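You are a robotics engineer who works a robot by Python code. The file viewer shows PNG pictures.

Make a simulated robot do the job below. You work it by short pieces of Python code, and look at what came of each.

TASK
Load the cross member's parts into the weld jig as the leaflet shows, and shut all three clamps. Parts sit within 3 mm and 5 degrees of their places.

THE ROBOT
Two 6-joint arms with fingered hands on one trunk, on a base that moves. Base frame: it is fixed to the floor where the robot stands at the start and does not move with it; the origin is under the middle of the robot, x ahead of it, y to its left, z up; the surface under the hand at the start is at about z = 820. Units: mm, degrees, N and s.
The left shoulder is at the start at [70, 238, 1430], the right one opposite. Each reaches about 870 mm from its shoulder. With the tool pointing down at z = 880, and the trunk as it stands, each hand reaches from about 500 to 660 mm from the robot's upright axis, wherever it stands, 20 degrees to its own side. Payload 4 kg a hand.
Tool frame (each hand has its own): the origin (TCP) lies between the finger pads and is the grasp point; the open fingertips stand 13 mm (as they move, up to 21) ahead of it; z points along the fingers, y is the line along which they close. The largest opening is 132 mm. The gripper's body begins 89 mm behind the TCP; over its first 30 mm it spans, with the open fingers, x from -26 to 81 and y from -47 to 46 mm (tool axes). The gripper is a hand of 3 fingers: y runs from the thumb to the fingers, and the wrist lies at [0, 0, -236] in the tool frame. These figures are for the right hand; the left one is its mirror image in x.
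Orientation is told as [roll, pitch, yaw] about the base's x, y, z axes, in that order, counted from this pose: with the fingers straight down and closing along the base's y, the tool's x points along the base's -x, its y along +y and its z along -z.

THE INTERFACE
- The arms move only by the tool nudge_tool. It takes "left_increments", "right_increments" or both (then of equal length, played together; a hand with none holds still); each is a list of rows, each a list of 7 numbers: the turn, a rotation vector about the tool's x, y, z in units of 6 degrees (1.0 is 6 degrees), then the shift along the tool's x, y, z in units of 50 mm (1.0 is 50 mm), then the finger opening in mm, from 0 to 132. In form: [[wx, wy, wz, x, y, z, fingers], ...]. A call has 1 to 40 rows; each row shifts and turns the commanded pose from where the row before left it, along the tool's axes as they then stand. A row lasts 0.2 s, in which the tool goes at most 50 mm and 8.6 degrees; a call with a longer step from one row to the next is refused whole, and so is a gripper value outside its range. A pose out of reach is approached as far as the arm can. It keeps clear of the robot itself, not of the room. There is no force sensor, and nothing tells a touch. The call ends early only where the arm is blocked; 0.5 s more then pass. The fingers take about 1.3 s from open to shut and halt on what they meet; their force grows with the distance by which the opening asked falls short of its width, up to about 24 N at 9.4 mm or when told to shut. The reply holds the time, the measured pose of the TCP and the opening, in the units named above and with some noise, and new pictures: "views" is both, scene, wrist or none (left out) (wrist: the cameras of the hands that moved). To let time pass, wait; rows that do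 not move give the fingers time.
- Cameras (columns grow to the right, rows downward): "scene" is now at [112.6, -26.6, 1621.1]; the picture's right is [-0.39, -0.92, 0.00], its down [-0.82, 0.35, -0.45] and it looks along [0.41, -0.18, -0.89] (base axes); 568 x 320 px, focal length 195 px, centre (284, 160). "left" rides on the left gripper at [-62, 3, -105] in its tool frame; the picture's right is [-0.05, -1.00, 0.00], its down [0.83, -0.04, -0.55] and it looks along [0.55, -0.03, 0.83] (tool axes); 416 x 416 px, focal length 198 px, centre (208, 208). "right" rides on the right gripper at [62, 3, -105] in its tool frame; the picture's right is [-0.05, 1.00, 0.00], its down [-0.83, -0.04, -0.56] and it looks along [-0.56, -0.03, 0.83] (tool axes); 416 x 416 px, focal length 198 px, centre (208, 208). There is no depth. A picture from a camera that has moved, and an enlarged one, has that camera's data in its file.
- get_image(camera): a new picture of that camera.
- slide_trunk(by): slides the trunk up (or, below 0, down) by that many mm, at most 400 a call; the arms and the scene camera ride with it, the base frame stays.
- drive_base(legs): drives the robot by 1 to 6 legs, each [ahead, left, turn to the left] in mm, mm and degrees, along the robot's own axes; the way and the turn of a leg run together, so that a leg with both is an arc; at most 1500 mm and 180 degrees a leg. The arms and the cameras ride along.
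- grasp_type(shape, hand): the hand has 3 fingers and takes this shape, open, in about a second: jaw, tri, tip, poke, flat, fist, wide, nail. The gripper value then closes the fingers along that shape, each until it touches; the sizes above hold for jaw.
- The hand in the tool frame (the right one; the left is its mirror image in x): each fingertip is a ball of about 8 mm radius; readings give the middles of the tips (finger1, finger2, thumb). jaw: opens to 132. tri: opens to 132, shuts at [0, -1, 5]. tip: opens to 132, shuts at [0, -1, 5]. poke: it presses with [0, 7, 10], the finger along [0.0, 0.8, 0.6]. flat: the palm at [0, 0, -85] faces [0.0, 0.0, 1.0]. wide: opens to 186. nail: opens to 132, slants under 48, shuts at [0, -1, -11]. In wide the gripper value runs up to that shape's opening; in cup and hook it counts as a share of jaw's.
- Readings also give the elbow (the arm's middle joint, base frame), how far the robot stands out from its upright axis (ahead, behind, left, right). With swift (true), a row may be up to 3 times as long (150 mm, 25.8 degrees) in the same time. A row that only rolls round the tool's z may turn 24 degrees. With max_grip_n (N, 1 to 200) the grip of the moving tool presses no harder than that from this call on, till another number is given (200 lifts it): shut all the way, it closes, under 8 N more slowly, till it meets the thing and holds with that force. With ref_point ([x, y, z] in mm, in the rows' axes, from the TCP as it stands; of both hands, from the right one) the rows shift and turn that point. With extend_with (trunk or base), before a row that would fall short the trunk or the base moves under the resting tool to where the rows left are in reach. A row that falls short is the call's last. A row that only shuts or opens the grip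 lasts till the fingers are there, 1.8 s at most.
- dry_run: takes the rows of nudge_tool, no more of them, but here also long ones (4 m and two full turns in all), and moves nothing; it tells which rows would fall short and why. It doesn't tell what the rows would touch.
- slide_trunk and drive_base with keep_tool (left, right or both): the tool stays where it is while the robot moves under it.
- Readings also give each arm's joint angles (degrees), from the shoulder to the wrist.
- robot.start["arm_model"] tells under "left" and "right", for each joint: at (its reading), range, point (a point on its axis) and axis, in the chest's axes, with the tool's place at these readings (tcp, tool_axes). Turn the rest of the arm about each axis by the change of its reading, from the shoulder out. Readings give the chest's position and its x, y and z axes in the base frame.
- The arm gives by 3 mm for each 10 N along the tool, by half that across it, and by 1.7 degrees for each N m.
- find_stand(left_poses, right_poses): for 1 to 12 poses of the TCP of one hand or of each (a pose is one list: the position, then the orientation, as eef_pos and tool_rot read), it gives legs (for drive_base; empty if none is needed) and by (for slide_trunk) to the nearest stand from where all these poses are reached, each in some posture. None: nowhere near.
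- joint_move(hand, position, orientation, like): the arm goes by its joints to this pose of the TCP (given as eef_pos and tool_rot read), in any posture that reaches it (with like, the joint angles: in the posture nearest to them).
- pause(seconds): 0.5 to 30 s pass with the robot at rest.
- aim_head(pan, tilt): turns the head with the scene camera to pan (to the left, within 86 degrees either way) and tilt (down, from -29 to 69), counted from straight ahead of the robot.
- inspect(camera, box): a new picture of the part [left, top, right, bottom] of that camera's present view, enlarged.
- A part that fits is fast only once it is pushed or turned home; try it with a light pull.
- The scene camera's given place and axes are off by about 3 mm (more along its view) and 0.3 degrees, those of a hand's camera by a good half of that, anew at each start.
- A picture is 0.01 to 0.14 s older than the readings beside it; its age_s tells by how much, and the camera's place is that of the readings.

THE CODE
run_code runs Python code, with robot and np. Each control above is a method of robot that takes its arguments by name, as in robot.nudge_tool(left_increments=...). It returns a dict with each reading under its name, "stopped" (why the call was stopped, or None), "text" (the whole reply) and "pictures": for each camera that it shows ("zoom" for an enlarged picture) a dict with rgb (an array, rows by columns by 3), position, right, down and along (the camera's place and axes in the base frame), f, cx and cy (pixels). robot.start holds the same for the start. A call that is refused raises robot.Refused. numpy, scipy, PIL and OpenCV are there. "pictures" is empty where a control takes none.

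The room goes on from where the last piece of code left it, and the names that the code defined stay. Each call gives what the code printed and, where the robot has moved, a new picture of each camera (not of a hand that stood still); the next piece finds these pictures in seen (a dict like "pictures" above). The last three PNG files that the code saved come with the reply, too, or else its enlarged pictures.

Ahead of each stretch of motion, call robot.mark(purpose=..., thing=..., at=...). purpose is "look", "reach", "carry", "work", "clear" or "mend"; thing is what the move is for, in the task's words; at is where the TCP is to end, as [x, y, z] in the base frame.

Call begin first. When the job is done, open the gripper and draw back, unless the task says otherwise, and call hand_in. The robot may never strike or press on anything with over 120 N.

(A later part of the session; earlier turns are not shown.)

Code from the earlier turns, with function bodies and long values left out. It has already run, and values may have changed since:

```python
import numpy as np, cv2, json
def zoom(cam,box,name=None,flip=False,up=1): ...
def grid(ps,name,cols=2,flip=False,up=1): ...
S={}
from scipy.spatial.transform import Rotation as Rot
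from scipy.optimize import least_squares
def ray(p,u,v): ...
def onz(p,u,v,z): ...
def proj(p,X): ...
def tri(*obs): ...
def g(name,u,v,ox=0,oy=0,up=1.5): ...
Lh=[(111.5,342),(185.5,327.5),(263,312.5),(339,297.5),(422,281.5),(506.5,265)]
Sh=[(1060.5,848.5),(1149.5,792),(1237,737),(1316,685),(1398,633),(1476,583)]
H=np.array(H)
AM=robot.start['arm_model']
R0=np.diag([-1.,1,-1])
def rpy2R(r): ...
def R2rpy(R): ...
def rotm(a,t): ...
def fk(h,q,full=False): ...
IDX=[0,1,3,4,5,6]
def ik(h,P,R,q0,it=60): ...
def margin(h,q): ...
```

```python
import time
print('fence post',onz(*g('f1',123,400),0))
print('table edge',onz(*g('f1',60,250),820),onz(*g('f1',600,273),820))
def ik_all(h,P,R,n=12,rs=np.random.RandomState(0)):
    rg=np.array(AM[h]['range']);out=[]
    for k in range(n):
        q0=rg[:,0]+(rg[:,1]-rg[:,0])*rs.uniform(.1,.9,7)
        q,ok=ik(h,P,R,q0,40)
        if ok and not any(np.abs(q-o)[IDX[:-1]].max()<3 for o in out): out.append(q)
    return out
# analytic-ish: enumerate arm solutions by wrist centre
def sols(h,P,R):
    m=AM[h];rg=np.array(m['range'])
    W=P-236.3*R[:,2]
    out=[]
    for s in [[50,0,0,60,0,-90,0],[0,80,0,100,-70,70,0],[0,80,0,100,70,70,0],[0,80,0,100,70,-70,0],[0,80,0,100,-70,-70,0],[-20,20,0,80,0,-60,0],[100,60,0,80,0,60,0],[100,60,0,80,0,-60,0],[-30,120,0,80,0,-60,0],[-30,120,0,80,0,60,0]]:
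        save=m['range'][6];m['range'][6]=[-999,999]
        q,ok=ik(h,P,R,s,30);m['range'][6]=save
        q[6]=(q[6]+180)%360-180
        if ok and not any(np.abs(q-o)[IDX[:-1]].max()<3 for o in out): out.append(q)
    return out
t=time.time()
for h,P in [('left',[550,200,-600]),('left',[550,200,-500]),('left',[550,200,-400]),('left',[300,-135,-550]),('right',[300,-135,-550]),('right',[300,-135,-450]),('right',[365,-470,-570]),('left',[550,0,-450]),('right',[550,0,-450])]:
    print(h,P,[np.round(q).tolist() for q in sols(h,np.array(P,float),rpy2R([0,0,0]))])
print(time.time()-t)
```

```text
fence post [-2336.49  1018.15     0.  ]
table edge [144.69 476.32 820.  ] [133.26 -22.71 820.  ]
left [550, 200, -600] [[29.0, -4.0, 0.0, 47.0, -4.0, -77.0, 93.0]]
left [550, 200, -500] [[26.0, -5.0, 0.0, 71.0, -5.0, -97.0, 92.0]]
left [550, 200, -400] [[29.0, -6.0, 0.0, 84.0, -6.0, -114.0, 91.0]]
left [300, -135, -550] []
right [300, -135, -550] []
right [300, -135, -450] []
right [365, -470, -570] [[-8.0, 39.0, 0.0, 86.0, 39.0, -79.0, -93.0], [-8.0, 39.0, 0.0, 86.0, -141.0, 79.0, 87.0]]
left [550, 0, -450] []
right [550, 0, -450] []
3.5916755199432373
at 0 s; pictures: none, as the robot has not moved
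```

```python
def sub1(a,u,v):
    a=a/np.linalg.norm(a);u=u-a*(a@u);v=v-a*(a@v)
    return np.degrees(np.arctan2(a@np.cross(u,v),u@v))
def sub2(a1,a2,u,v):
    # R(a1,t1)R(a2,t2)u=v
    c=a1@a2;al=(c*(a2@u)-a1@v)/(c*c-1);be=(c*(a1@v)-a2@u)/(c*c-1);x=np.cross(a1,a2)
    g2=(u@u-al*al-be*be-2*al*be*c)/(x@x)
    if g2<0:return []
    out=[]
    for s in (1,-1):
        z=al*a1+be*a2+s*np.sqrt(g2)*x
        out.append((sub1(a1,z,v),sub1(a2,u,z)))
    return out
def aik(h,P,R,lim=True):
    m=AM[h];pt=np.array(m['point']);ax=np.array(m['axis']);ax=ax/np.maximum(np.linalg.norm(ax,axis=1,keepdims=True),1e-9);at=np.array(m['at']);rg=np.array(m['range'])
    Rt=np.array(m['tool_axes']).T
    Rd=R@np.linalg.inv(Rt)
    W=P+Rd@(pt[5]-np.array(m['tcp']));Sd=pt[1];d=np.linalg.norm(W-Sd)
    a=ax[3];u=pt[5]-pt[3];v=Sd-pt[3];up=u-a*(a@u);vp=v-a*(a@v)
    d2=d*d-(a@(u-v))**2;cs=(up@up+vp@vp-d2)/(2*np.linalg.norm(up)*np.linalg.norm(vp))
    if abs(cs)>1:return []
    t0=sub1(a,up,vp);out=[]
    for t3 in (t0+np.degrees(np.arccos(cs)),t0-np.degrees(np.arccos(cs))):
        R3=rotm(a,t3);w=pt[3]+R3@u-Sd
        for t1,t2 in sub2(ax[0],ax[1],w,W-Sd):
            Rw=(rotm(ax[0],t1)@rotm(ax[1],t2)@R3).T@Rd
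            for t4,t5 in sub2(ax[4],ax[5],ax[6],Rw@ax[6]):
                R6=(rotm(ax[4],t4)@rotm(ax[5],t5)).T@Rw
                e=np.cross(ax[6],[1,0,0]);t6=sub1(ax[6],e,R6@e)
                q=(at+np.array([t1,t2,0,t3,t4,t5,t6])+180)%360-180
                if (not lim) or (np.all(q[:6]>=rg[:6,0]-1e-6) and np.all(q[:6]<=rg[:6,1]+1e-6)): out.append(q)
    return out
def mg(h,q):
    rg=np.array(AM[h]['range']);return float(np.min(np.minimum(q-rg[:,0],rg[:,1]-q)[IDX[:-1]]))
for zz in [-620,-560,-500,-440]:
    print('z rel chest',zz)
    ys=list(range(-50,651,50))
    print('     ',' '.join('%4d'%y for y in ys))
    for x in range(750,149,-50):
        row=[]
        for y in ys:
            s=aik('left',np.array([x,y,zz],float),R0)
            row.append('%4d'%max(mg('left',q) for q in s) if s else '   .')
        print('%5d'%x,' '.join(row))
```

```text
z rel chest -620
       -50    0   50  100  150  200  250  300  350  400  450  500  550  600  650
  750    .    .    .    .    .    .    .    .    .    .    .    .    .    .    .
  700    .    .    .    .    .    .    .    .    .    .    .    .    .    .    .
  650    .    .    .    .    .    .    .    .    .    .    .    .    .    .    .
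  600    .    .    .    .    .    .    .    .    .    .    .    .    .    .    .
  550    .    .    .   10   14   19   24   28   30   12    .    .    .    .    .
  500    .    .    3    7   13   18   24   29   35   40   38   20    .    .    .
  450    .    .    0    5   11   17   24   30   34   37   39   43   31    .    .
  400    .    .    .    3    9   17   24   31   33   36   39   42   45   33    .
  350    .    .    .    0    7   16   24   32   34   37   40   44   46   49   27
  300    .    .    .    .    5   15   25   33   36   40   44   48   51   52   43
  250    .    .    .    .    3   14   25   36   37   37   36   37   39   44   51
  200    .    .    .    .    1   13   25   29   28   27   26   26   28   31   39
  150    .    .    .    .    0   12   21   20   19   18   16   16   17   20   27
z rel chest -560
       -50    0   50  100  150  200  250  300  350  400  450  500  550  600  650
  750    .    .    .    .    .    .    .    .    .    .    .    .    .    .    .
  700    .    .    .    .    .    .    .    .    .    .    .    .    .    .    .
  650    .    .    .    .    .    .    .    .    .    .    .    .    .    .    .
  600    .    .    .    .   14   19   24   28   22    .    .    .    .    .    .
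  550    .    .    3    8   13   18   24   29   31   33   37   13    .    .    .
  500    .    .    0    5   11   17   24   24   26   28   31   35   33    .    .
  450    .    .    .    2    9   16   21   22   24   26   29   32   36   37    .
  400    .    .    .    .    7   15   20   21   23   27   30   34   37   39   36
  350    .    .    .    .    4   14   20   21   25   29   34   38   41   43   44
  300    .    .    .    .    0   13   21   24   28   35   41   41   42   46   50
  250    .    .    .    .    .   11   24   25   28   31   29   27   27   30   37
  200    .    .    .    .    .    9   19   20   23   20   15   10    6    9   19
  150    .    .    .    .    .    8   16   16   13    8    0    .    .    .    .
z rel chest -500
       -50    0   50  100  150  200  250  300  350  400  450  500  550  600  650
  750    .    .    .    .    .    .    .    .    .    .    .    .    .    .    .
  700    .    .    .    .    .    .    .    .    .    .    .    .    .    .    .
  650    .    .    .    .    .    .    .    .    .    .    .    .    .    .    .
  600    .    .    4    8   13   18   24   25   27   30   25    .    .    .    .
  550    .    .    1    6   11   17   17   18   19   22   25   29   24    .    .
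  500    .    .    .    3    9   13   13   14   15   18   21   24   28   34    .
  450    .    .    .    .    7   11   10   11   14   17   21   24   27   31   35
  400    .    .    .    .    3    9    9   10   14   19   24   28   31   33   35
  350    .    .    .    .    .   10    9   11   17   24   31   37   41   42   41
  300    .    .    .    .    .    9   11   14   22   28   33   30   27   30   39
  250    .    .    .    .    .    7   13   14   17   21    .    .    .    .    .
  200    .    .    .    .    .    3    8    9   12    .    .    .    .    .    .
  150    .    .    .    .    .    0    4    5    2    .    .    .    .    .    .
z rel chest -440
       -50    0   50  100  150  200  250  300  350  400  450  500  550  600  650
  750    .    .    .    .    .    .    .    .    .    .    .    .    .    .    .
  700    .    .    .    .    .    .    .    .    .    .    .    .    .    .    .
  650    .    .    .   10   14   19   24   25   28    .    .    .    .    .    .
  600    .    .    2    7   12   14   13   14   16   18   22   28    .    .    .
  550    .    .    .    4    9    7    7    8    9   12   15   19   23   16    .
  500    .    .    .    0    5    3    3    4    6    9   12   16   19   23   26
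  450    .    .    .    .    3    0    0    1    4    9   13   17   21   23   26
  400    .    .    .    .    .    .    .    0    6   12   19   25   29   30   30
  350    .    .    .    .    .    .    .    2   10   21   32   39   37   40   43
  300    .    .    .    .    .    2    .    6   15   19    .    .    .    .    .
  250    .    .    .    .    .    0    2    5    8    .    .    .    .    .    .
  200    .    .    .    .    .    .    .    .    .    .    .    .    .    .    .
  150    .    .    .    .    .    .    .    .    .    .    .    .    .    .    .
at 0 s; pictures: none, as the robot has not moved
```

```python
S['R_c']=zoom('right',[290,0,416,126]);S['R_c2']=zoom('right',[290,80,416,206])
S['R_f']=zoom('right',[295,145,385,235]);S['R_t']=zoom('right',[40,170,130,260])
grid([S['R_c'],S['R_c2'],S['R_f'],S['R_t']],'a.png',up=1.5)
S['s_rh']=zoom('scene',[345,20,445,115]);S['s_lh']=zoom('scene',[105,85,195,140]);S['s_rf']=zoom('scene',[345,75,410,112]);S['s_lf']=zoom('scene',[125,105,190,142])
grid([S['s_rh'],S['s_lh'],S['s_rf'],S['s_lf']],'b.png',up=1.5)
S['L_f']=zoom('left',[35,145,125,235]);S['L_t']=zoom('left',[290,170,380,260])
grid([S['L_f'],S['L_t']],'c.png',up=1.5)
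st=robot.start
for h,ks in [('right',['R_f','R_t','s_rf']),('left',['L_f','L_t','s_lf'])]:
    T=np.array(st[h+'_eef_pos'])+np.array(st[h+'_fingertips'])@rpy2R(st[h+'_tool_rot']).T
    for k in ks: print(k,(proj(S[k],T)*1.5).tolist())
```

```text
R_f [[246.9111129372924, 167.7060439686308], [170.10558102939876, 403.3351013129079], [-1420.3590708378622, 375.1692753378376]]
R_t [[2014.8111129372926, -5.693956031369183], [1938.0055810293986, 229.93510131290788], [347.5409291621379, 201.7692753378376]]
s_rf [[152.55701793988646, 380.93211880101], [99.12923306989296, 310.091612652347], [643.7210607718566, 160.26646488654342]]
L_f [[336.21111739006005, 163.51369847144755], [402.66185962799676, 414.5615705489804], [2001.057147422486, 379.66462771033116]]
L_t [[-1431.68888260994, -9.886301528552437], [-1365.2381403720033, 241.16157054898042], [233.1571474224861, 206.26462771033115]]
s_lf [[119.96499454745674, 427.9615555420385], [122.1895591243474, 499.03144811695563], [681.5505055106244, 282.7197889676989]]
at 0 s; pictures: a.png, b.png, c.png
```

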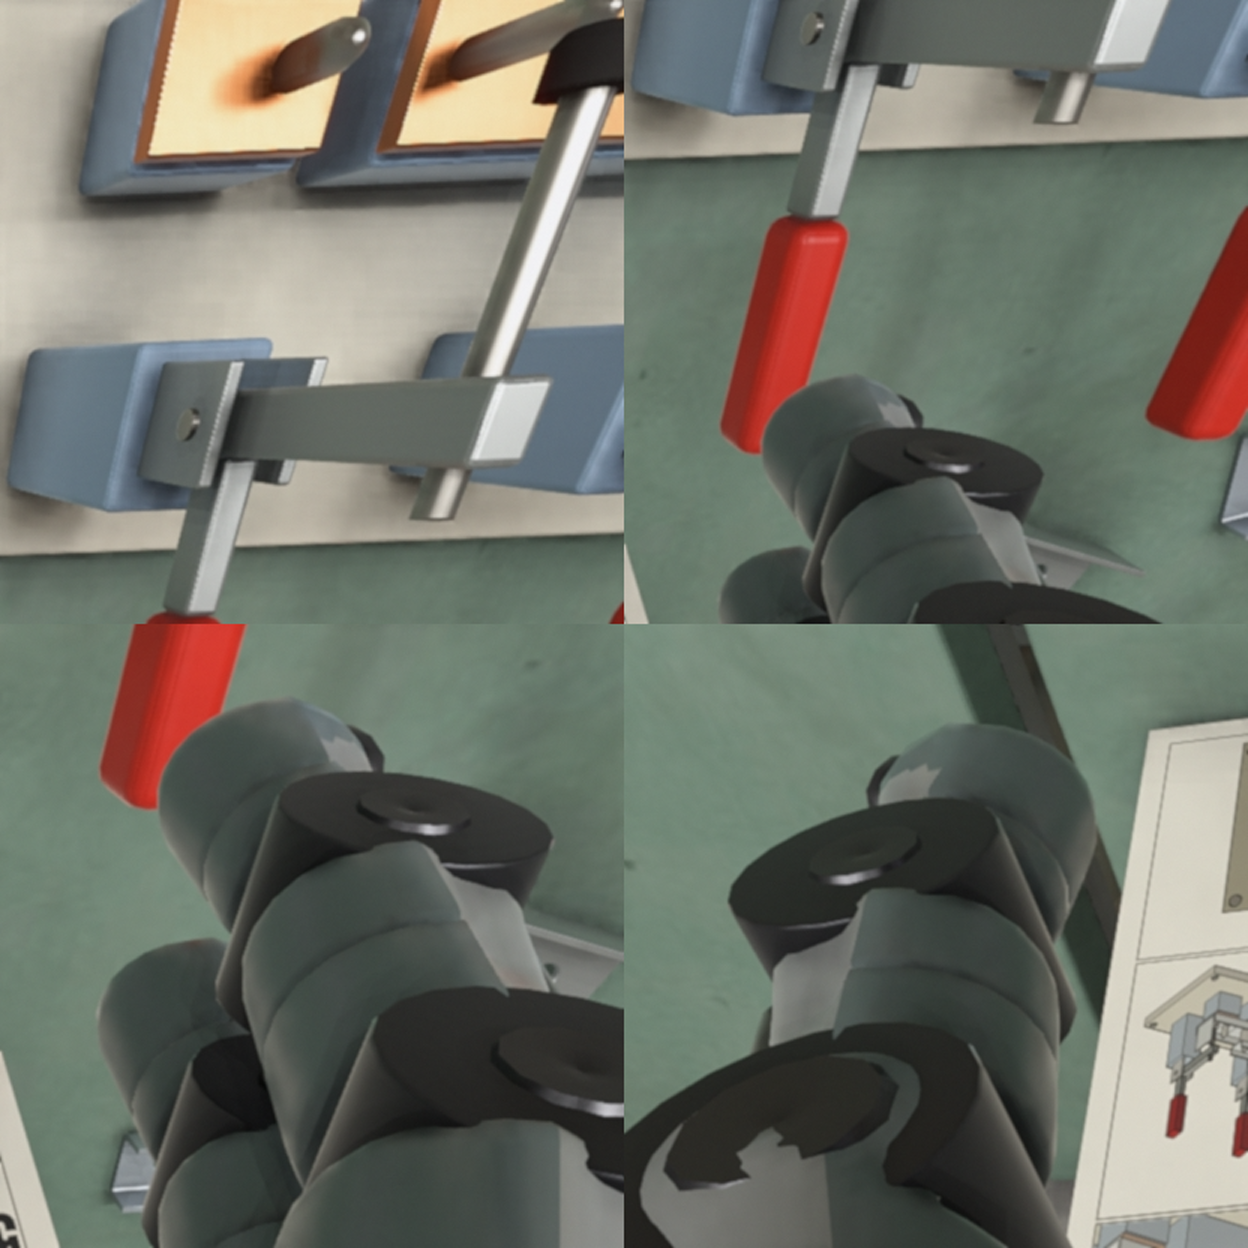

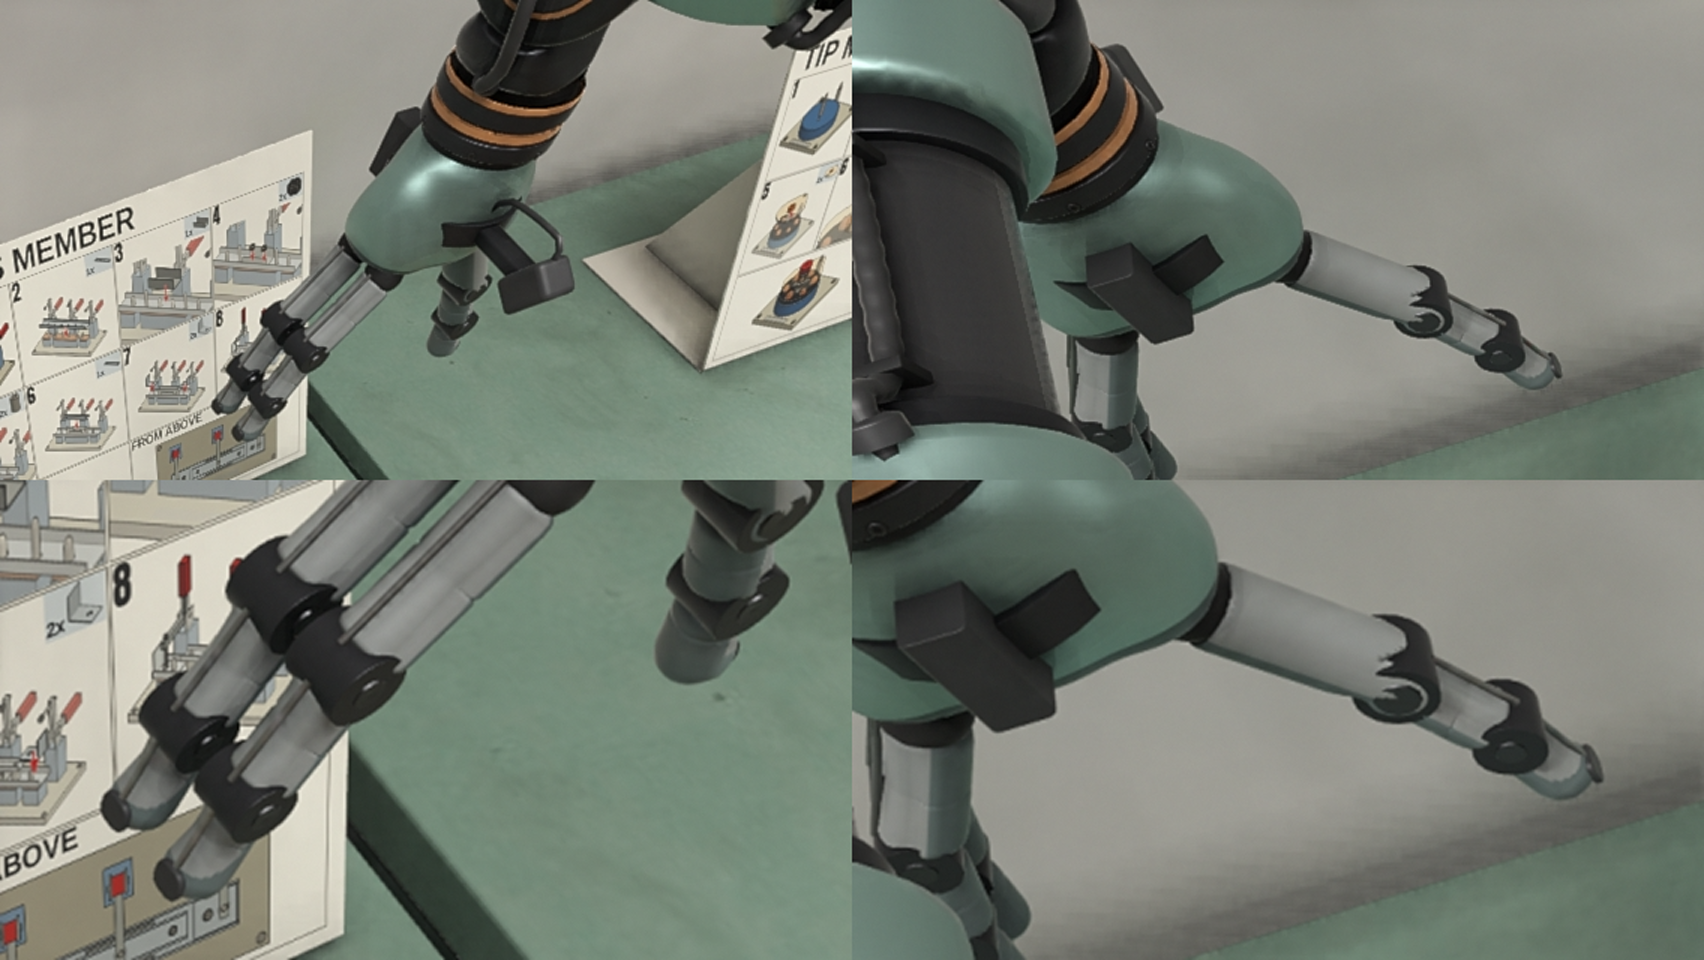

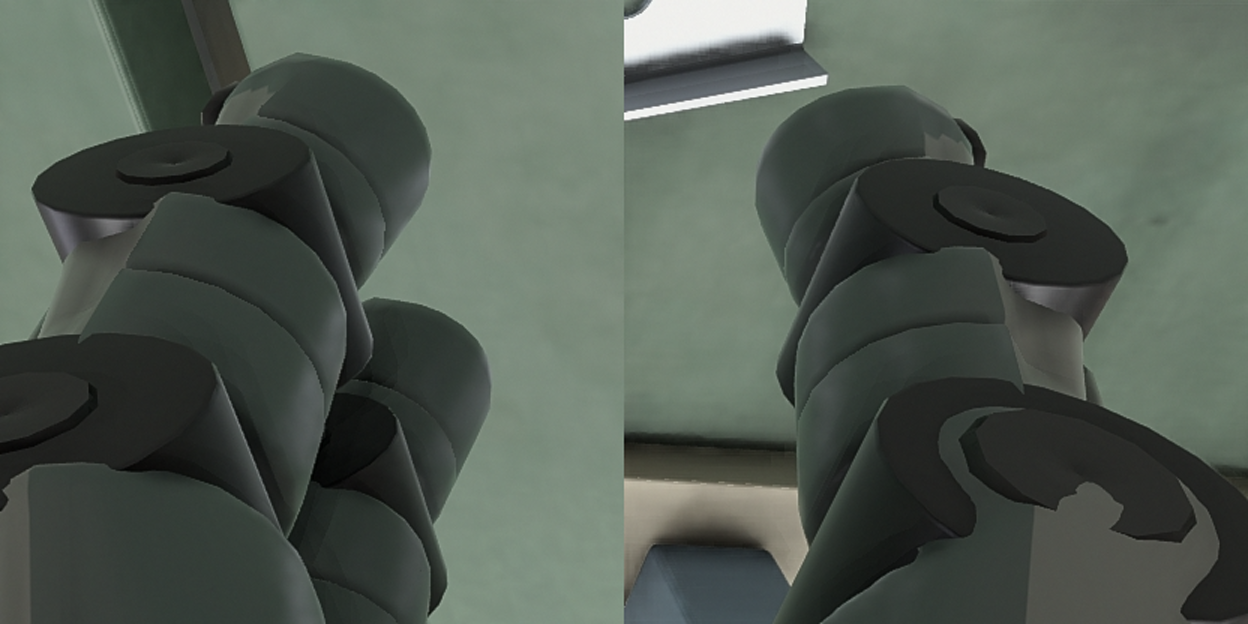

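```python
OBS=[]  # (point, cam, view id, picture, u, v, sigma_px)
KNOWN={} # point -> (xyz with nan, sigma)
def ob(pt,cam,vid,p,u,v,s=1.5): OBS.append((pt,cam,vid,{k:p[k] for k in p if k!='rgb'},u,v,s))
def ob0(pt,name,u,v,ox=0,oy=0,s=1.5):
    cam={'L':'left','R':'right'}.get(name[0],'scene'); ob(pt,cam,cam+'0',*g(name,u,v,ox,oy),s)
for i,(a,b) in enumerate(zip(Lh,Sh)): ob0('lh%d'%i,'L_long',*a,s=.7);ob0('lh%d'%i,'s4',*b,852,480,s=1)
for i,(a,b) in enumerate(zip([(23,330),(601,215),(58,399),(591,301)],[(943,853),(1513,496),(982,936),(1565,562)])): ob0('lc%d'%i,'L_long',*a);ob0('lc%d'%i,'s4',*b,852,480)
ob0('b1h','L_br',946,247,624,0);ob0('b1h','s3',139,773,0,480,s=1)
for i,(a,b) in enumerate(zip([(894,56),(1110,192),(745,462),(975,587)],[(104,743),(187,741),(35,796),(125,796)])): ob0('b1c%d'%i,'L_br',*a,624,0);ob0('b1c%d'%i,'s3',*b,0,480)
ob0('sh0','L_sh',261,889,0,624);ob0('sh0','s3',566,751,0,480);ob0('sh1','L_sh',453,989,0,624);ob0('sh1','s3',653,747,0,480)
for i,(a,b) in enumerate(zip([(386,733),(157,1005),(553,1201)],[(513,691),(511,766),(696,759)])): ob0('sc%d'%i,'L_sh',*a,0,624);ob0('sc%d'%i,'s3',*b,0,480)
ob0('th0','L_st',973,955,624,624);ob0('th0','s3',476,659,0,480)
for i,(a,b) in enumerate(zip([(953,815),(843,1083)],[(429,638),(448,686)])): ob0('tc%d'%i,'L_st',*a,624,624);ob0('tc%d'%i,'s3',*b,0,480)
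for n,a,b in zip(['sl2','sl1','n2','n1'],[(109,306),(240,301),(372,294),(497,289)],[(1304,101),(1219,133),(1118,187),(1033,220)]): ob0(n,'R_tray',*a,s=1);ob0(n,'s2',*b,852,0)
for n,a,b in zip(['tb0','tb1','tb2'],[(53,237),(565,216),(556,349)],[(1342,158),(998,292),(956,217)]): ob0(n,'R_tray',*a,s=1);ob0(n,'s2',*b,852,0)
ob0('b2h','R_br',1065,134,624,0);ob0('b2h','s2',1507,253,852,0)
for i,(a,b) in enumerate(zip([(1186,275),(916,272),(748,225)],[(1449,231),(1551,195),(1613,144)])): ob0('b2c%d'%i,'R_br',*a,624,0);ob0('b2c%d'%i,'s2',*b,852,0)
for i,(a,b) in enumerate(zip([(224,758),(368,750),(434,747)],[(736,76),(634,115),(588,134)])): ob0('pad%d'%i,'R_jig',*a,0,624);ob0('pad%d'%i,'s1',*b)
ob0('p5t','R_jig',402,652,0,624,s=3);ob0('p5t','s1',691,116,s=3)
ob0('jb0','f1',592,55,s=1);ob0('jb0','c1',282,365);ob0('jb1','f1',531,218,s=1);ob0('jb1','c4',1067,916,852,480)
# right clamp
ob0('ca0','R_c',509,381,s=3);ob0('ca0','c3',493,675,0,480,s=3)
ob0('ca1','R_c',551,378,s=3);ob0('ca1','c3',467,686,0,480,s=3)
ob0('ca2','R_c',472,462,s=3);ob0('ca2','c3',478,645,0,480,s=3)
ob0('cs_end','R_c',432,517,s=4);ob0('cs_end','c3',446,641,0,480,s=4)
ob0('cpad','R_c',580,92,s=6);ob0('cpad','c3',527,788,0,480,s=6)
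ob0('ch_base','R_c2',815,217,624,0,s=4);ob0('ch_base','c3',377,672,0,480,s=4)
ob0('ch_end','R_c2',762,440,624,0,s=6);ob0('ch_end','c3',312,548,0,480,s=6)
ob0('cpl0','R_c',229,362,s=3);ob0('cpl0','c3',472,778,0,480,s=3)
ob0('cpl1','R_c',327,358,s=3);ob0('cpl1','c3',421,798,0,480,s=3)
ob0('cpl2','R_c',196,487,s=3);ob0('cpl2','c3',449,731,0,480,s=10)
T=np.array(st['right_eef_pos'])+np.array([[12,74,5],[-12,74,5],[0,-75,4]])@rpy2R(st['right_tool_rot']).T
for i,uv in enumerate([(195,870),(140,800),(692,645)]): ob0('rf%d'%i,'s_rf',*uv,0,480,s=6);KNOWN['rf%d'%i]=(T[i],.5)
T=np.array(st['left_eef_pos'])+np.array([[0,-75,4]])@rpy2R(st['left_tool_rot']).T
ob0('lf2','s_lf',1555,770,852,480,s=6);KNOWN['lf2']=(T[0],.5)
CAL={c:np.zeros(6) for c in ['scene','left','right']};VIEW={};PTS={}
CS={'scene':np.array([3,3,5,.3,.3,.3]),'left':np.array([1.7,1.7,2.5,.17,.17,.17]),'right':np.array([1.7,1.7,2.5,.17,.17,.17])}
VS={'scene':np.array([.5,.5,.5,.03,.03,.03]),'left':np.array([.3,.3,.3,.05,.05,.05]),'right':np.array([.3,.3,.3,.05,.05,.05])}
def corr(p,e):
    M=np.array([p['right'],p['down'],p['along']],float).T
    M2=M@Rot.from_rotvec(np.radians(e[3:6])).as_matrix()
    q=dict(p);q['position']=np.array(p['position'])+M@e[:3];q['right'],q['down'],q['along']=M2.T
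    return q
def C(p,cam,vid=None): return corr(p,CAL[cam]+VIEW.get(vid,np.zeros(6)))
EXTRA=[]
def BA(show=True):
    names=sorted({o[0] for o in OBS});views=sorted({(o[2],o[1]) for o in OBS});cams=['scene','left','right']
    for n in names:
        if n not in PTS:
            oo=[(C(o[3],o[1]),o[4],o[5]) for o in OBS if o[0]==n]
            if n in KNOWN and not np.isnan(KNOWN[n][0]).any(): PTS[n]=np.array(KNOWN[n][0],float)
            elif len(oo)>1: PTS[n]=tri(*oo)[0]
            else: PTS[n]=onz(*oo[0],KNOWN[n][0][2] if n in KNOWN else 850)
    x0=np.concatenate([CAL[c] for c in cams]+[VIEW.get(v,np.zeros(6)) for v,c in views]+[PTS[n] for n in names])
    vi={v:i for i,(v,c) in enumerate(views)};ni={n:i for i,n in enumerate(names)}
    Ms=np.array([np.array([o[3]['right'],o[3]['down'],o[3]['along']],float).T for o in OBS]);Mi=np.linalg.inv(Ms)
    Ps=np.array([o[3]['position'] for o in OBS],float);ci=np.array([cams.index(o[1]) for o in OBS]);vv=np.array([vi[o[2]] for o in OBS]);pi=np.array([ni[o[0]] for o in OBS])
    F=np.array([[o[3]['f'],o[3]['cx'],o[3]['cy'],o[4],o[5],o[6]] for o in OBS],float)
    def un(x): return x[:18].reshape(3,6),x[18:18+6*len(views)].reshape(-1,6),x[18+6*len(views):].reshape(-1,3)
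    def res(x):
        c,v,P=un(x);e=c[ci]+v[vv]
        X=np.einsum('nij,nj->ni',Mi,P[pi]-Ps)-e[:,:3]
        X=Rot.from_rotvec(-np.radians(e[:,3:])).apply(X)
        r=(F[:,1:3]+F[:,:1]*X[:,:2]/X[:,2:]-F[:,3:5])/F[:,5:]
        out=[r.ravel()]+[c[i]/CS[k] for i,k in enumerate(cams)]+[v[i]/VS[k[1]] for i,k in enumerate(views)]
        for n,(k,s) in KNOWN.items():
            if n in ni: out.append(np.nan_to_num((P[ni[n]]-k)/s))
        D={n:P[ni[n]] for n in names}
        for f in EXTRA: out.append(np.atleast_1d(f(D)))
        return np.concatenate(out)
    sol=least_squares(res,x0,loss='soft_l1',f_scale=2)
    c,v,P=un(sol.x)
    cov=np.linalg.pinv(sol.jac.T@sol.jac);sc,sv,sP=un(np.sqrt(np.diag(cov)))
    for i,k in enumerate(cams): CAL[k]=c[i]
    for i,(k,_) in enumerate(views): VIEW[k]=v[i]
    for n in names: PTS[n]=P[ni[n]]
    r=sol.fun[:2*len(OBS)].reshape(-1,2)
    for i,k in enumerate(cams): print(k,c[i],'+-',sc[i])
    print('rms',np.sqrt((r**2).mean()),'bad',[(o[0],o[2],np.round(x,1).tolist()) for o,x in zip(OBS,r) if np.abs(x).max()>2.5])
    if show:
        for n in names:
            if show is True or any(n.startswith(s) for s in show): print(n,PTS[n],sP[ni[n]])
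def flat(D): 
    z=np.array([D[n][2] for n in ['lh0','lh2','lh5','b1h','sh0','sh1','th0','b2h']]);return (z-z.mean())/.7
EXTRA.append(flat)
BA()
```

```text
scene [-0.83 -3.7   1.53 -0.14 -0.52 -0.16] +- [2.14 2.19 1.62 0.16 0.14 0.11]
left [-1.72  0.79  0.14 -0.06 -0.17 -0.01] +- [1.45 1.65 1.57 0.16 0.14 0.14]
right [-0.93 -0.38 -0.71  0.01 -0.02 -0.14] +- [1.55 1.19 1.98 0.15 0.15 0.15]
rms 0.2472342493645723 bad []
b1c0 [755.57 199.48 821.74] [1.96 1.45 3.1 ]
b1c1 [738.4  156.98 821.78] [1.88 1.42 2.91]
b1c2 [695.77 223.31 873.89] [1.73 1.44 2.59]
b1c3 [678.43 180.89 873.14] [1.69 1.38 2.47]
b1h [728.66 185.65 821.45] [1.87 1.4  2.32]
b2c0 [ 289.79 -632.43  818.01] [1.59 2.81 3.99]
b2c1 [ 286.39 -693.15  819.39] [1.66 3.39 4.29]
b2c2 [ 286.07 -697.31  872.17] [1.63 3.37 3.88]
b2h [ 266.06 -649.99  821.52] [1.68 2.43 2.29]
ca0 [ 367.97 -288.62 1054.01] [1.39 1.74 2.57]
ca1 [ 368.12 -278.4  1051.23] [1.39 1.75 2.56]
ca2 [ 381.56 -289.76 1054.19] [1.41 1.74 2.58]
ch_base [ 428.64 -284.88  960.19] [2.12 2.26 4.28]
ch_end [ 498.97 -285.35  964.88] [3.74 3.14 6.13]
cpad [ 324.61 -283.85 1038.35] [1.75 2.68 3.81]
cpl0 [ 363.88 -296.25  965.9 ] [1.51 1.8  3.27]
cpl1 [ 364.13 -271.15  966.6 ] [1.51 1.82 3.21]
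cpl2 [ 392.75 -296.99  966.37] [1.86 4.27 8.  ]
cs_end [ 393.07 -284.52 1042.29] [1.63 2.08 3.12]
jb0 [425.58  69.44 833.  ] [1.49 1.35 1.82]
jb1 [242.76  72.83 833.39] [1.48 1.48 1.8 ]
lc0 [534.43 379.61 836.  ] [1.87 2.07 2.85]
lc1 [623.84  50.74 836.49] [1.82 1.52 2.75]
lc2 [482.24 366.17 835.73] [1.83 2.05 2.85]
lc3 [571.73  35.59 834.27] [1.79 1.52 2.78]
lf2 [ 657.19  161.3  1045.29] [0.5 0.5 0.5]
lh0 [520.23 329.47 821.53] [1.64 1.75 2.27]
lh1 [533.46 280.88 821.4 ] [1.63 1.63 2.44]
lh2 [546.69 231.58 821.32] [1.61 1.53 2.28]
lh3 [559.84 184.99 821.54] [1.6  1.45 2.42]
lh4 [573.17 135.6  821.4 ] [1.59 1.38 2.42]
lh5 [586.49  87.05 821.45] [1.6  1.33 2.28]
n1 [ 370.83 -420.23  847.74] [1.4  1.7  3.29]
n2 [ 370.07 -470.24  847.6 ] [1.42 1.86 3.44]
p5t [ 293.52 -258.4   918.73] [1.58 1.91 3.5 ]
pad0 [ 312.06 -295.59  888.8 ] [1.36 1.51 2.96]
pad1 [ 312.75 -244.23  888.55] [1.35 1.46 2.94]
pad2 [ 313.01 -220.91  888.34] [1.36 1.46 2.96]
rf0 [ 409.03 -393.83 1170.74] [0.49 0.49 0.49]
rf1 [ 433.02 -393.84 1170.69] [0.49 0.49 0.49]
rf2 [ 421.06 -542.85 1171.51] [0.49 0.5  0.49]
sc0 [679.43 -19.53 848.67] [1.7  1.49 2.41]
sc1 [634.64  -4.86 848.05] [1.62 1.43 2.39]
sc2 [602.08 -97.68 846.33] [1.61 1.53 2.43]
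sh0 [649.18 -34.62 821.52] [1.69 1.36 2.3 ]
sh1 [633.24 -80.05 821.52] [1.69 1.42 2.3 ]
sl1 [ 369.16 -520.35  870.81] [1.42 2.05 3.47]
sl2 [ 368.26 -570.6   870.81] [1.46 2.39 3.75]
tb0 [ 344.5  -598.72  829.66] [1.51 2.64 4.1 ]
tb1 [ 347.9  -391.63  830.19] [1.39 1.66 3.3 ]
tb2 [ 394.23 -392.88  830.57] [1.46 1.67 3.42]
tc0 [744.9   13.83 832.09] [1.87 1.53 2.58]
tc1 [710.94  12.17 831.26] [1.78 1.5  2.56]
th0 [728.7   -6.33 821.47] [1.84 1.36 2.3 ]
at 0 s; pictures: none, as the robot has not moved
```

```python
def gc(name,u,v,ox=0,oy=0,up=1.5):
    cam={'L':'left','R':'right'}.get(name[0],'scene')
    return C(S[name],cam,cam+'0'),(u-ox)/up,(v-oy)/up
def onplane(p,u,v,P0,n):
    o,d=ray(p,u,v);n=np.array(n,float);return o+d*((np.array(P0)-o)@n)/(d@n)
for uv in [(62,341),(175,296),(202,379),(88,422),(224,275),(588,134),(623,207),(254,357),(634,115),(736,76),(773,148),(669,187)]:
    print('pad',onz(*gc('s1',*uv),888.5))
for uv in [(153,349),(263,303),(375,259),(477,220),(583,177),(684,139)]:
    print('pin base',onz(*gc('s1',*uv),888.5))
for uv in [(148,331),(259,275),(374,244),(479,203),(594,143),(691,116)]:
    print('pin tip',onplane(*gc('s1',*uv),[294,0,0],[1,0,0]))
print('strap',onz(*gc('s3',722,569,0,480),821.5),onz(*gc('s3',742,527,0,480),831.5),onz(*gc('s3',763,566,0,480),831.5))
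print('mid pad',onz(*gc('c2',1296,272,852,0),1040),'left pad',onz(*gc('c1',374,392),1040),'right',onz(*gc('c3',535,806,0,480),1040))
print('handle ends',onz(*gc('c1',286,60),965),onz(*gc('c2',1170,55,852,0),965),onz(*gc('c3',312,548,0,480),965))
sc=C(robot.start['pictures']['scene'],'scene','scene0');rc=C(robot.start['pictures']['right'],'right','right0')
print('leaflet',tri((sc,287,74),(rc,316,301)),tri((sc,372.5,46),(rc,122,317)),tri((sc,301,140),(rc,282,165)),tri((sc,371,111),(rc,116,184)))
print('leaflet2',onz(sc,449,94,820),onz(sc,426,72,820),onz(sc,508,69,820))
print('wall',onz(sc,190,127,820),onz(sc,280,99,820))
print('nb',onz(sc,515,104,840),onz(sc,485,128,830),onz(sc,460,137,830))
S['n']=zoom('scene',[420,0,568,160],'a.png',up=2)
```

```text
pad [317.19  28.28 888.5 ]
pad [316.49 -23.11 888.5 ]
pad [278.72 -21.43 888.5 ]
pad [280.76  28.97 888.5 ]
pad [316.79 -46.01 888.5 ]
pad [ 312.73 -220.96  888.5 ]
pad [ 276.13 -220.06  888.5 ]
pad [278.7  -45.15 888.5 ]
pad [ 312.7  -244.27  888.5 ]
pad [ 311.27 -296.08  888.5 ]
pad [ 274.2 -294.7  888.5]
pad [ 276.33 -243.11  888.5 ]
pin base [298.74  -6.55 888.5 ]
pin base [298.74 -57.18 888.5 ]
pin base [ 297.57 -109.48  888.5 ]
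pin base [ 296.05 -157.95  888.5 ]
pin base [ 295.47 -209.88  888.5 ]
pin base [ 293.64 -259.82  888.5 ]
pin tip [294.    -8.54 937.87]
pin tip [294.   -57.25 952.03]
pin tip [ 294.   -107.26  927.27]
pin tip [ 294.   -155.69  922.96]
pin tip [ 294.   -207.5   941.55]
pin tip [ 294.   -257.35  920.66]
strap [ 733.4  -156.74  821.5 ] [ 749.81 -176.3   831.5 ] [ 718.38 -177.67  831.5 ]
mid pad [ 352.67 -133.62 1040.  ] left pad [ 322.57   16.5  1040.  ] right [ 316.33 -282.1  1040.  ]
handle ends [506.51  11.74 965.  ] [ 503.69 -137.33  965.  ] [ 499.73 -285.33  965.  ]
leaflet (array([ 711.24, -287.3 , 1079.62]), [5.72, 5.72]) (array([ 651.88, -613.12, 1137.57]), [13.04, 13.04]) (array([ 549.3 , -294.95,  827.4 ]), [3.89, 3.89]) (array([ 582.39, -719.52,  811.09]), [0.89, 0.89])
leaflet2 [  508.65 -1174.48   820.  ] [  697.8  -1179.66   820.  ] [  525.99 -1642.85   820.  ]
wall [848.43 185.76 820.  ] [ 842.72 -304.2   820.  ]
nb [  310.15 -1407.11   840.  ] [  260.06 -1155.56   830.  ] [  267.84 -1003.23   830.  ]
at 0 s; pictures: a.png
```

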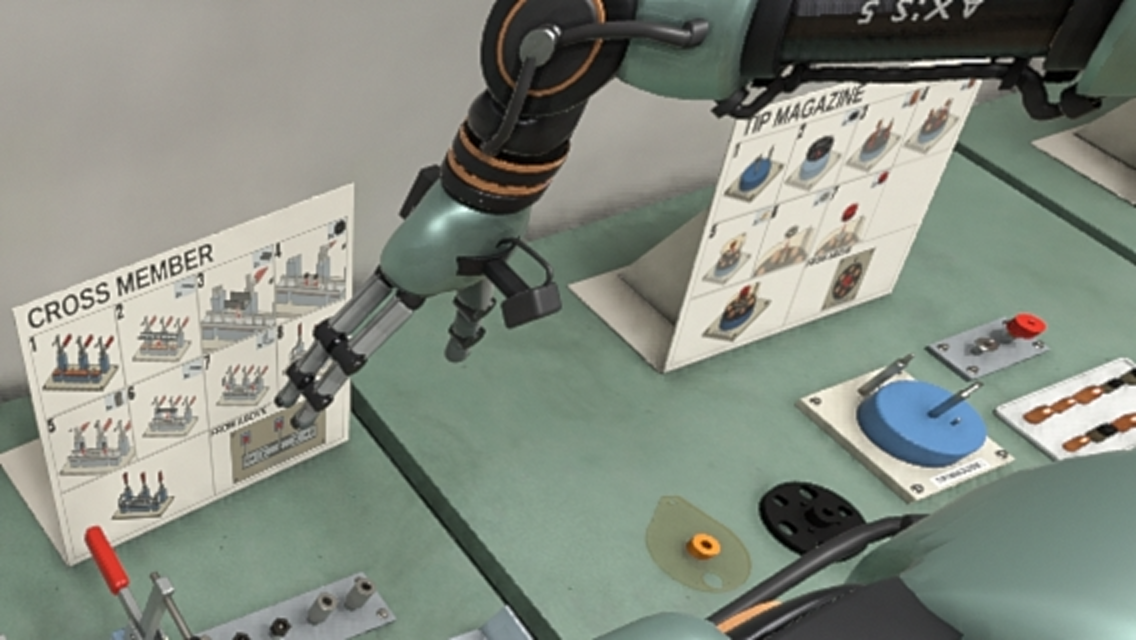

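```python
from scipy.spatial.transform import Slerp
STATE=dict(robot.start)
CMD={h:[np.array(STATE[h+'_eef_pos'],float),rpy2R(STATE[h+'_tool_rot']),132.] for h in ['left','right']}
def upd(r):
    for k,v in r.items():
        if k not in('pictures','text'): STATE[k]=v
    return r
def pose(h,r=None):
    r=r or STATE; return np.array(r[h+'_eef_pos'],float),rpy2R(r[h+'_tool_rot'])
def sync(h):
    CMD[h][0],CMD[h][1]=pose(h)
def mkpath(P0,R0_,w0,wps,v=40,wr=7.5,blend=40,acc=2.0):
    # wps: list of (P,R,width[,vmax]); returns poses per row
    Ps=[np.array(P0,float)];Rs=[R0_];ws=[w0];vs=[]
    for w in wps:
        Ps.append(Ps[-1] if w[0] is None else np.array(w[0],float))
        Rs.append(Rs[-1] if w[1] is None else (np.array(w[1]) if np.ndim(w[1])==2 else rpy2R(w[1])))
        ws.append(ws[-1] if w[2] is None else w[2]);vs.append(w[3] if len(w)>3 else v)
    n=len(wps)
    dur=[max(np.linalg.norm(Ps[i+1]-Ps[i])/vs[i],np.degrees(Rot.from_matrix(Rs[i].T@Rs[i+1]).magnitude())/wr,1e-3) for i in range(n)]
    T=np.r_[0,np.cumsum(dur)];dt=0.02
    half=acc/2
    tt=np.arange(-acc,T[-1]+acc+dt,dt);tc=np.clip(tt,0,T[-1])
    P=np.stack([np.interp(tc,T,[p[k] for p in Ps]) for k in range(3)],1);W=np.interp(tc,T,ws)
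    Q=Slerp(T,Rot.from_matrix(np.array(Rs)))(tc).as_quat()
    for i in range(1,len(Q)):
        if Q[i]@Q[i-1]<0:Q[i]*=-1
    from scipy.ndimage import uniform_filter1d as uf
    k=max(1,int(round(acc/dt)))|1
    P=uf(P,k,axis=0,mode='nearest');Q=uf(Q,k,axis=0,mode='nearest');W=uf(W,k,mode='nearest')
    N=max(1,int(np.ceil(T[-1]+acc-1e-6)));ts=np.linspace(-half,T[-1]+half,N+1)[1:]
    out=[]
    for t in ts:
        q=np.array([np.interp(t,tt,Q[:,j]) for j in range(4)])
        out.append((np.array([np.interp(t,tt,P[:,j]) for j in range(3)]),Rot.from_quat(q).as_matrix(),float(np.interp(t,tt,W))))
    out[-1]=(Ps[-1],Rs[-1],ws[-1])
    return out
def rows_of(P,R,path):
    rows=[]
    for p,r,w in path:
        rows.append([float(x) for x in np.r_[np.degrees(Rot.from_matrix(R.T@r).as_rotvec())/6,R.T@(p-P)/50,min(132,max(0,w))]]);P,R=p,r
    return rows
def chest(base=None,dz=0):
    x,y,t=base if base is not None else STATE['robot x, y, heading']
    return np.array([x,y,STATE['chest position'][2]+dz]),rotm([0,0,1],t)
def qpath(h,path,base=None,dz=0,q=None):
    c,Rc=chest(base,dz);q=np.array(STATE[h+'_joint angles'] if q is None else q,float);out=[]
    for p,r,w in path:
        s=aik(h,Rc.T@(p-c),Rc.T@r,lim=False)
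        if not s: out.append(None);continue
        s=[x+360*np.round((q-x)/360) for x in s];q=min(s,key=lambda x:np.abs(x-q).sum());out.append(q)
    return out
def plan(h,wps,show=True,dry=True,**kw):
    P,R,w=CMD[h];path=mkpath(P,R,w,wps,**kw);rows=rows_of(P,R,path)
    if show:
        for (p,r,w),q in zip(path,qpath(h,path)): print(np.round(p),np.round(R2rpy(r)),round(w),None if q is None else (np.round(q).tolist(),round(margin(h,q))))
    if dry: print(robot.dry_run(**{h+'_increments':rows})['text'])
    return path,rows
def brief(h):
    P,R=pose(h);print(h,'t',STATE['clock'],'pos',P,'rot',STATE[h+'_tool_rot'],'w',STATE[h+'_width'],'| cmd err',P-CMD[h][0],np.degrees(Rot.from_matrix(R@CMD[h][1].T).as_rotvec()),'\n tips',STATE[h+'_fingertips'],'q',STATE[h+'_joint angles'],'chest',STATE['chest position'],'stopped',STATE['stopped'])
def go(h,wps,extra={},hold=0,**kw):
    P,R,w=CMD[h];path=mkpath(P,R,w,wps,**kw);path+= [path[-1]]*hold
    r=upd(robot.nudge_tool(**{h+'_increments':rows_of(P,R,path)},**extra))
    CMD[h]=list(path[-1]);brief(h)
    if r['stopped']: print(r['text'])
    return r
def grip(h,w,**extra):
    r=upd(robot.nudge_tool(**{h+'_increments':[[0,0,0,0,0,0,w]]},**extra));CMD[h][2]=w;brief(h);return r
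LC=(PTS['lh0']+PTS['lh5']+PTS['lh2']+PTS['lh3'])/4;print(LC)
wps=[([LC[0],LC[1],915],[0,0,-74.7],78),([LC[0],LC[1],872],None,76,25)]
path,rows=plan('left',wps)
robot.mark(purpose='reach',thing='long channel',at=[float(LC[0]),float(LC[1]),836.])
r=go('left',wps);print(r['text'])
```

```text
[553.31 208.27 821.46]
[ 655.  236. 1046.] [ 0.  0. -2.] 131 ([53.0, -1.0, 0.0, 46.0, -1.0, -99.0, 89.0], 16)
[ 647.  234. 1037.] [ 0.  0. -7.] 127 ([51.0, -1.0, 0.0, 48.0, -1.0, -99.0, 83.0], 16)
[ 637.  231. 1023.] [  0.   0. -14.] 122 ([48.0, -1.0, 0.0, 52.0, -1.0, -100.0, 76.0], 15)
[ 627.  228. 1010.] [  0.   0. -22.] 116 ([45.0, -2.0, 0.0, 55.0, -1.0, -99.0, 69.0], 16)
[617. 225. 997.] [  0.   0. -29.] 111 ([42.0, -2.0, 0.0, 57.0, -2.0, -99.0, 62.0], 16)
[606. 223. 984.] [  0.   0. -36.] 106 ([39.0, -2.0, 0.0, 59.0, -2.0, -99.0, 55.0], 16)
[596. 220. 971.] [  0.   0. -44.] 100 ([37.0, -3.0, 0.0, 61.0, -2.0, -98.0, 47.0], 17)
[586. 217. 957.] [  0.   0. -51.] 95 ([34.0, -3.0, 0.0, 63.0, -3.0, -97.0, 40.0], 18)
[576. 214. 944.] [  0.   0. -58.] 90 ([32.0, -4.0, 0.0, 64.0, -3.0, -96.0, 33.0], 19)
[566. 212. 931.] [  0.   0. -66.] 84 ([30.0, -4.0, 0.0, 65.0, -3.0, -95.0, 26.0], 19)
[557. 209. 916.] [  0.   0. -72.] 80 ([28.0, -4.0, 0.0, 65.0, -4.0, -94.0, 20.0], 19)
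[553. 208. 896.] [  0.   0. -75.] 77 ([27.0, -4.0, 0.0, 63.0, -4.0, -90.0, 17.0], 19)
[553. 208. 878.] [  0.   0. -75.] 76 ([28.0, -4.0, 0.0, 59.0, -4.0, -87.0, 17.0], 19)
[553. 208. 872.] [  0.   0. -75.] 76 ([28.0, -4.0, 0.0, 57.0, -4.0, -86.0, 17.0], 19)
every row is in reach
left fingertips at the last pose, as now bent (base frame): [[626.0, 217.0, 868.0], [620.0, 241.0, 868.0], [479.0, 190.0, 869.0]]
left t 4.0 pos [551.8 208.2 872.9] rot [0.1, 0.0, -74.4] w 75.9 | cmd err [-1.51 -0.07  0.9 ] [ 0.03 -0.1   0.3 ] 
 tips [[-11.4, 46.7, 4.7], [12.1, 46.5, 4.8], [0.2, -46.8, 3.8]] q [25.4, -3.1, 0.0, 62.1, -2.9, -87.3, 17.0] chest [3.1, -1.1, 1429.4] stopped None
clock: 4.0
left_eef_pos: [551.8, 208.2, 872.9]
left_tool_rot: [0.1, 0.0, -74.4]
left_width: 75.9
left_shape: jaw
left_fingertips: [[-11.4, 46.7, 4.7], [12.1, 46.5, 4.8], [0.2, -46.8, 3.8]]
left_joint angles: [25.4, -3.1, 0.0, 62.1, -2.9, -87.3, 17.0]
left_elbow: [234.7, 220.9, 1153.3]
right_eef_pos: [421.0, -467.7, 1175.8]
right_tool_rot: [0.1, 0.1, 0.0]
right_width: 131.9
right_shape: jaw
right_fingertips: [[12.0, 74.4, 5.4], [-11.8, 74.0, 5.3], [-0.4, -75.2, 4.3]]
right_joint angles: [-16.8, 110.6, 0.0, 109.2, -76.0, 67.4, 109.5]
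right_elbow: [131.7, -537.5, 1530.7]
left joints allow a turn about the tool's z of: [190.0, -150.0]
trunk travel left (down, up): [-875.0, 65.0]
robot x, y, heading: [-1.8, 4.0, 0.1]
stands out: [626.0, 235.0, 294.0, 612.0]
chest position: [3.1, -1.1, 1429.4]
chest axes: [[1.0, 0.0, -0.0023], [0.0, 1.0, 0.0012], [0.0023, -0.0012, 1.0]]
head pan, tilt: [-23.3, 63.0]
at 4 s; pictures: scene, left
```

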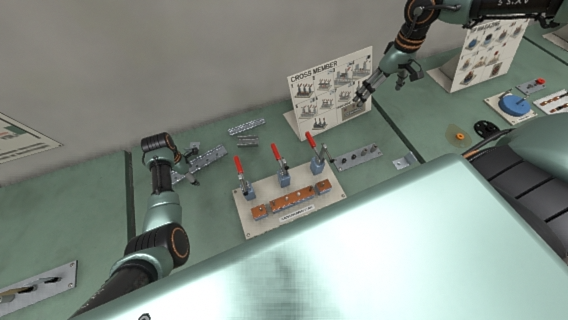

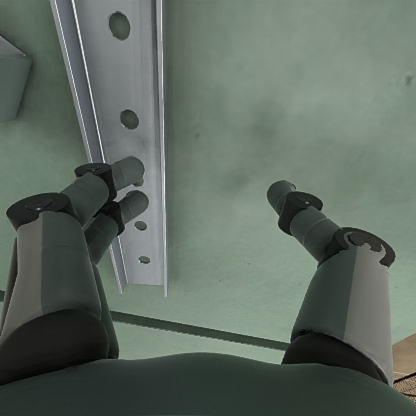

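```python
p=seen['left'];print({k:p[k] for k in p if k!='rgb'})
print(proj(C(p,'left'),np.array([PTS['lh%d'%i] for i in range(6)])))
for uv in [(119,25),(129,119),(141,226),(145,260)]: print(onz(C(p,'left'),*uv,821.5))
S['s4b']=zoom('scene',[150,130,245,210],'a.png',up=2)
S['L_a']=zoom('left',[0,0,300,300],'b.png',up=2)
print({k:S['L_a'][k] for k in p if k!='rgb'})
```

```text
{'position': array([571.6, 150.5, 978.8]), 'right': array([-0.95, -0.32, -0.  ]), 'down': array([-0.27,  0.79,  0.56]), 'along': array([-0.17,  0.53, -0.83]), 'f': 198.1, 'cx': 208.0, 'cy': 208.0, 'age_s': 0.05}
[[203.66 263.87]
 [205.77 231.27]
 [208.8  187.82]
 [211.92 131.59]
 [217.64  45.15]
 [226.22 -90.87]]
[631.82 145.35 821.5 ]
[620.76 196.03 821.5 ]
[598.44 295.4  821.5 ]
[587.02 345.24 821.5 ]
{'position': array([571.6, 150.5, 978.8]), 'right': array([-0.95, -0.32, -0.  ]), 'down': array([-0.27,  0.79,  0.56]), 'along': array([-0.17,  0.53, -0.83]), 'f': 274.7, 'cx': 288.4, 'cy': 288.4, 'age_s': 0.05}
at 4 s; pictures: a.png, b.png
```

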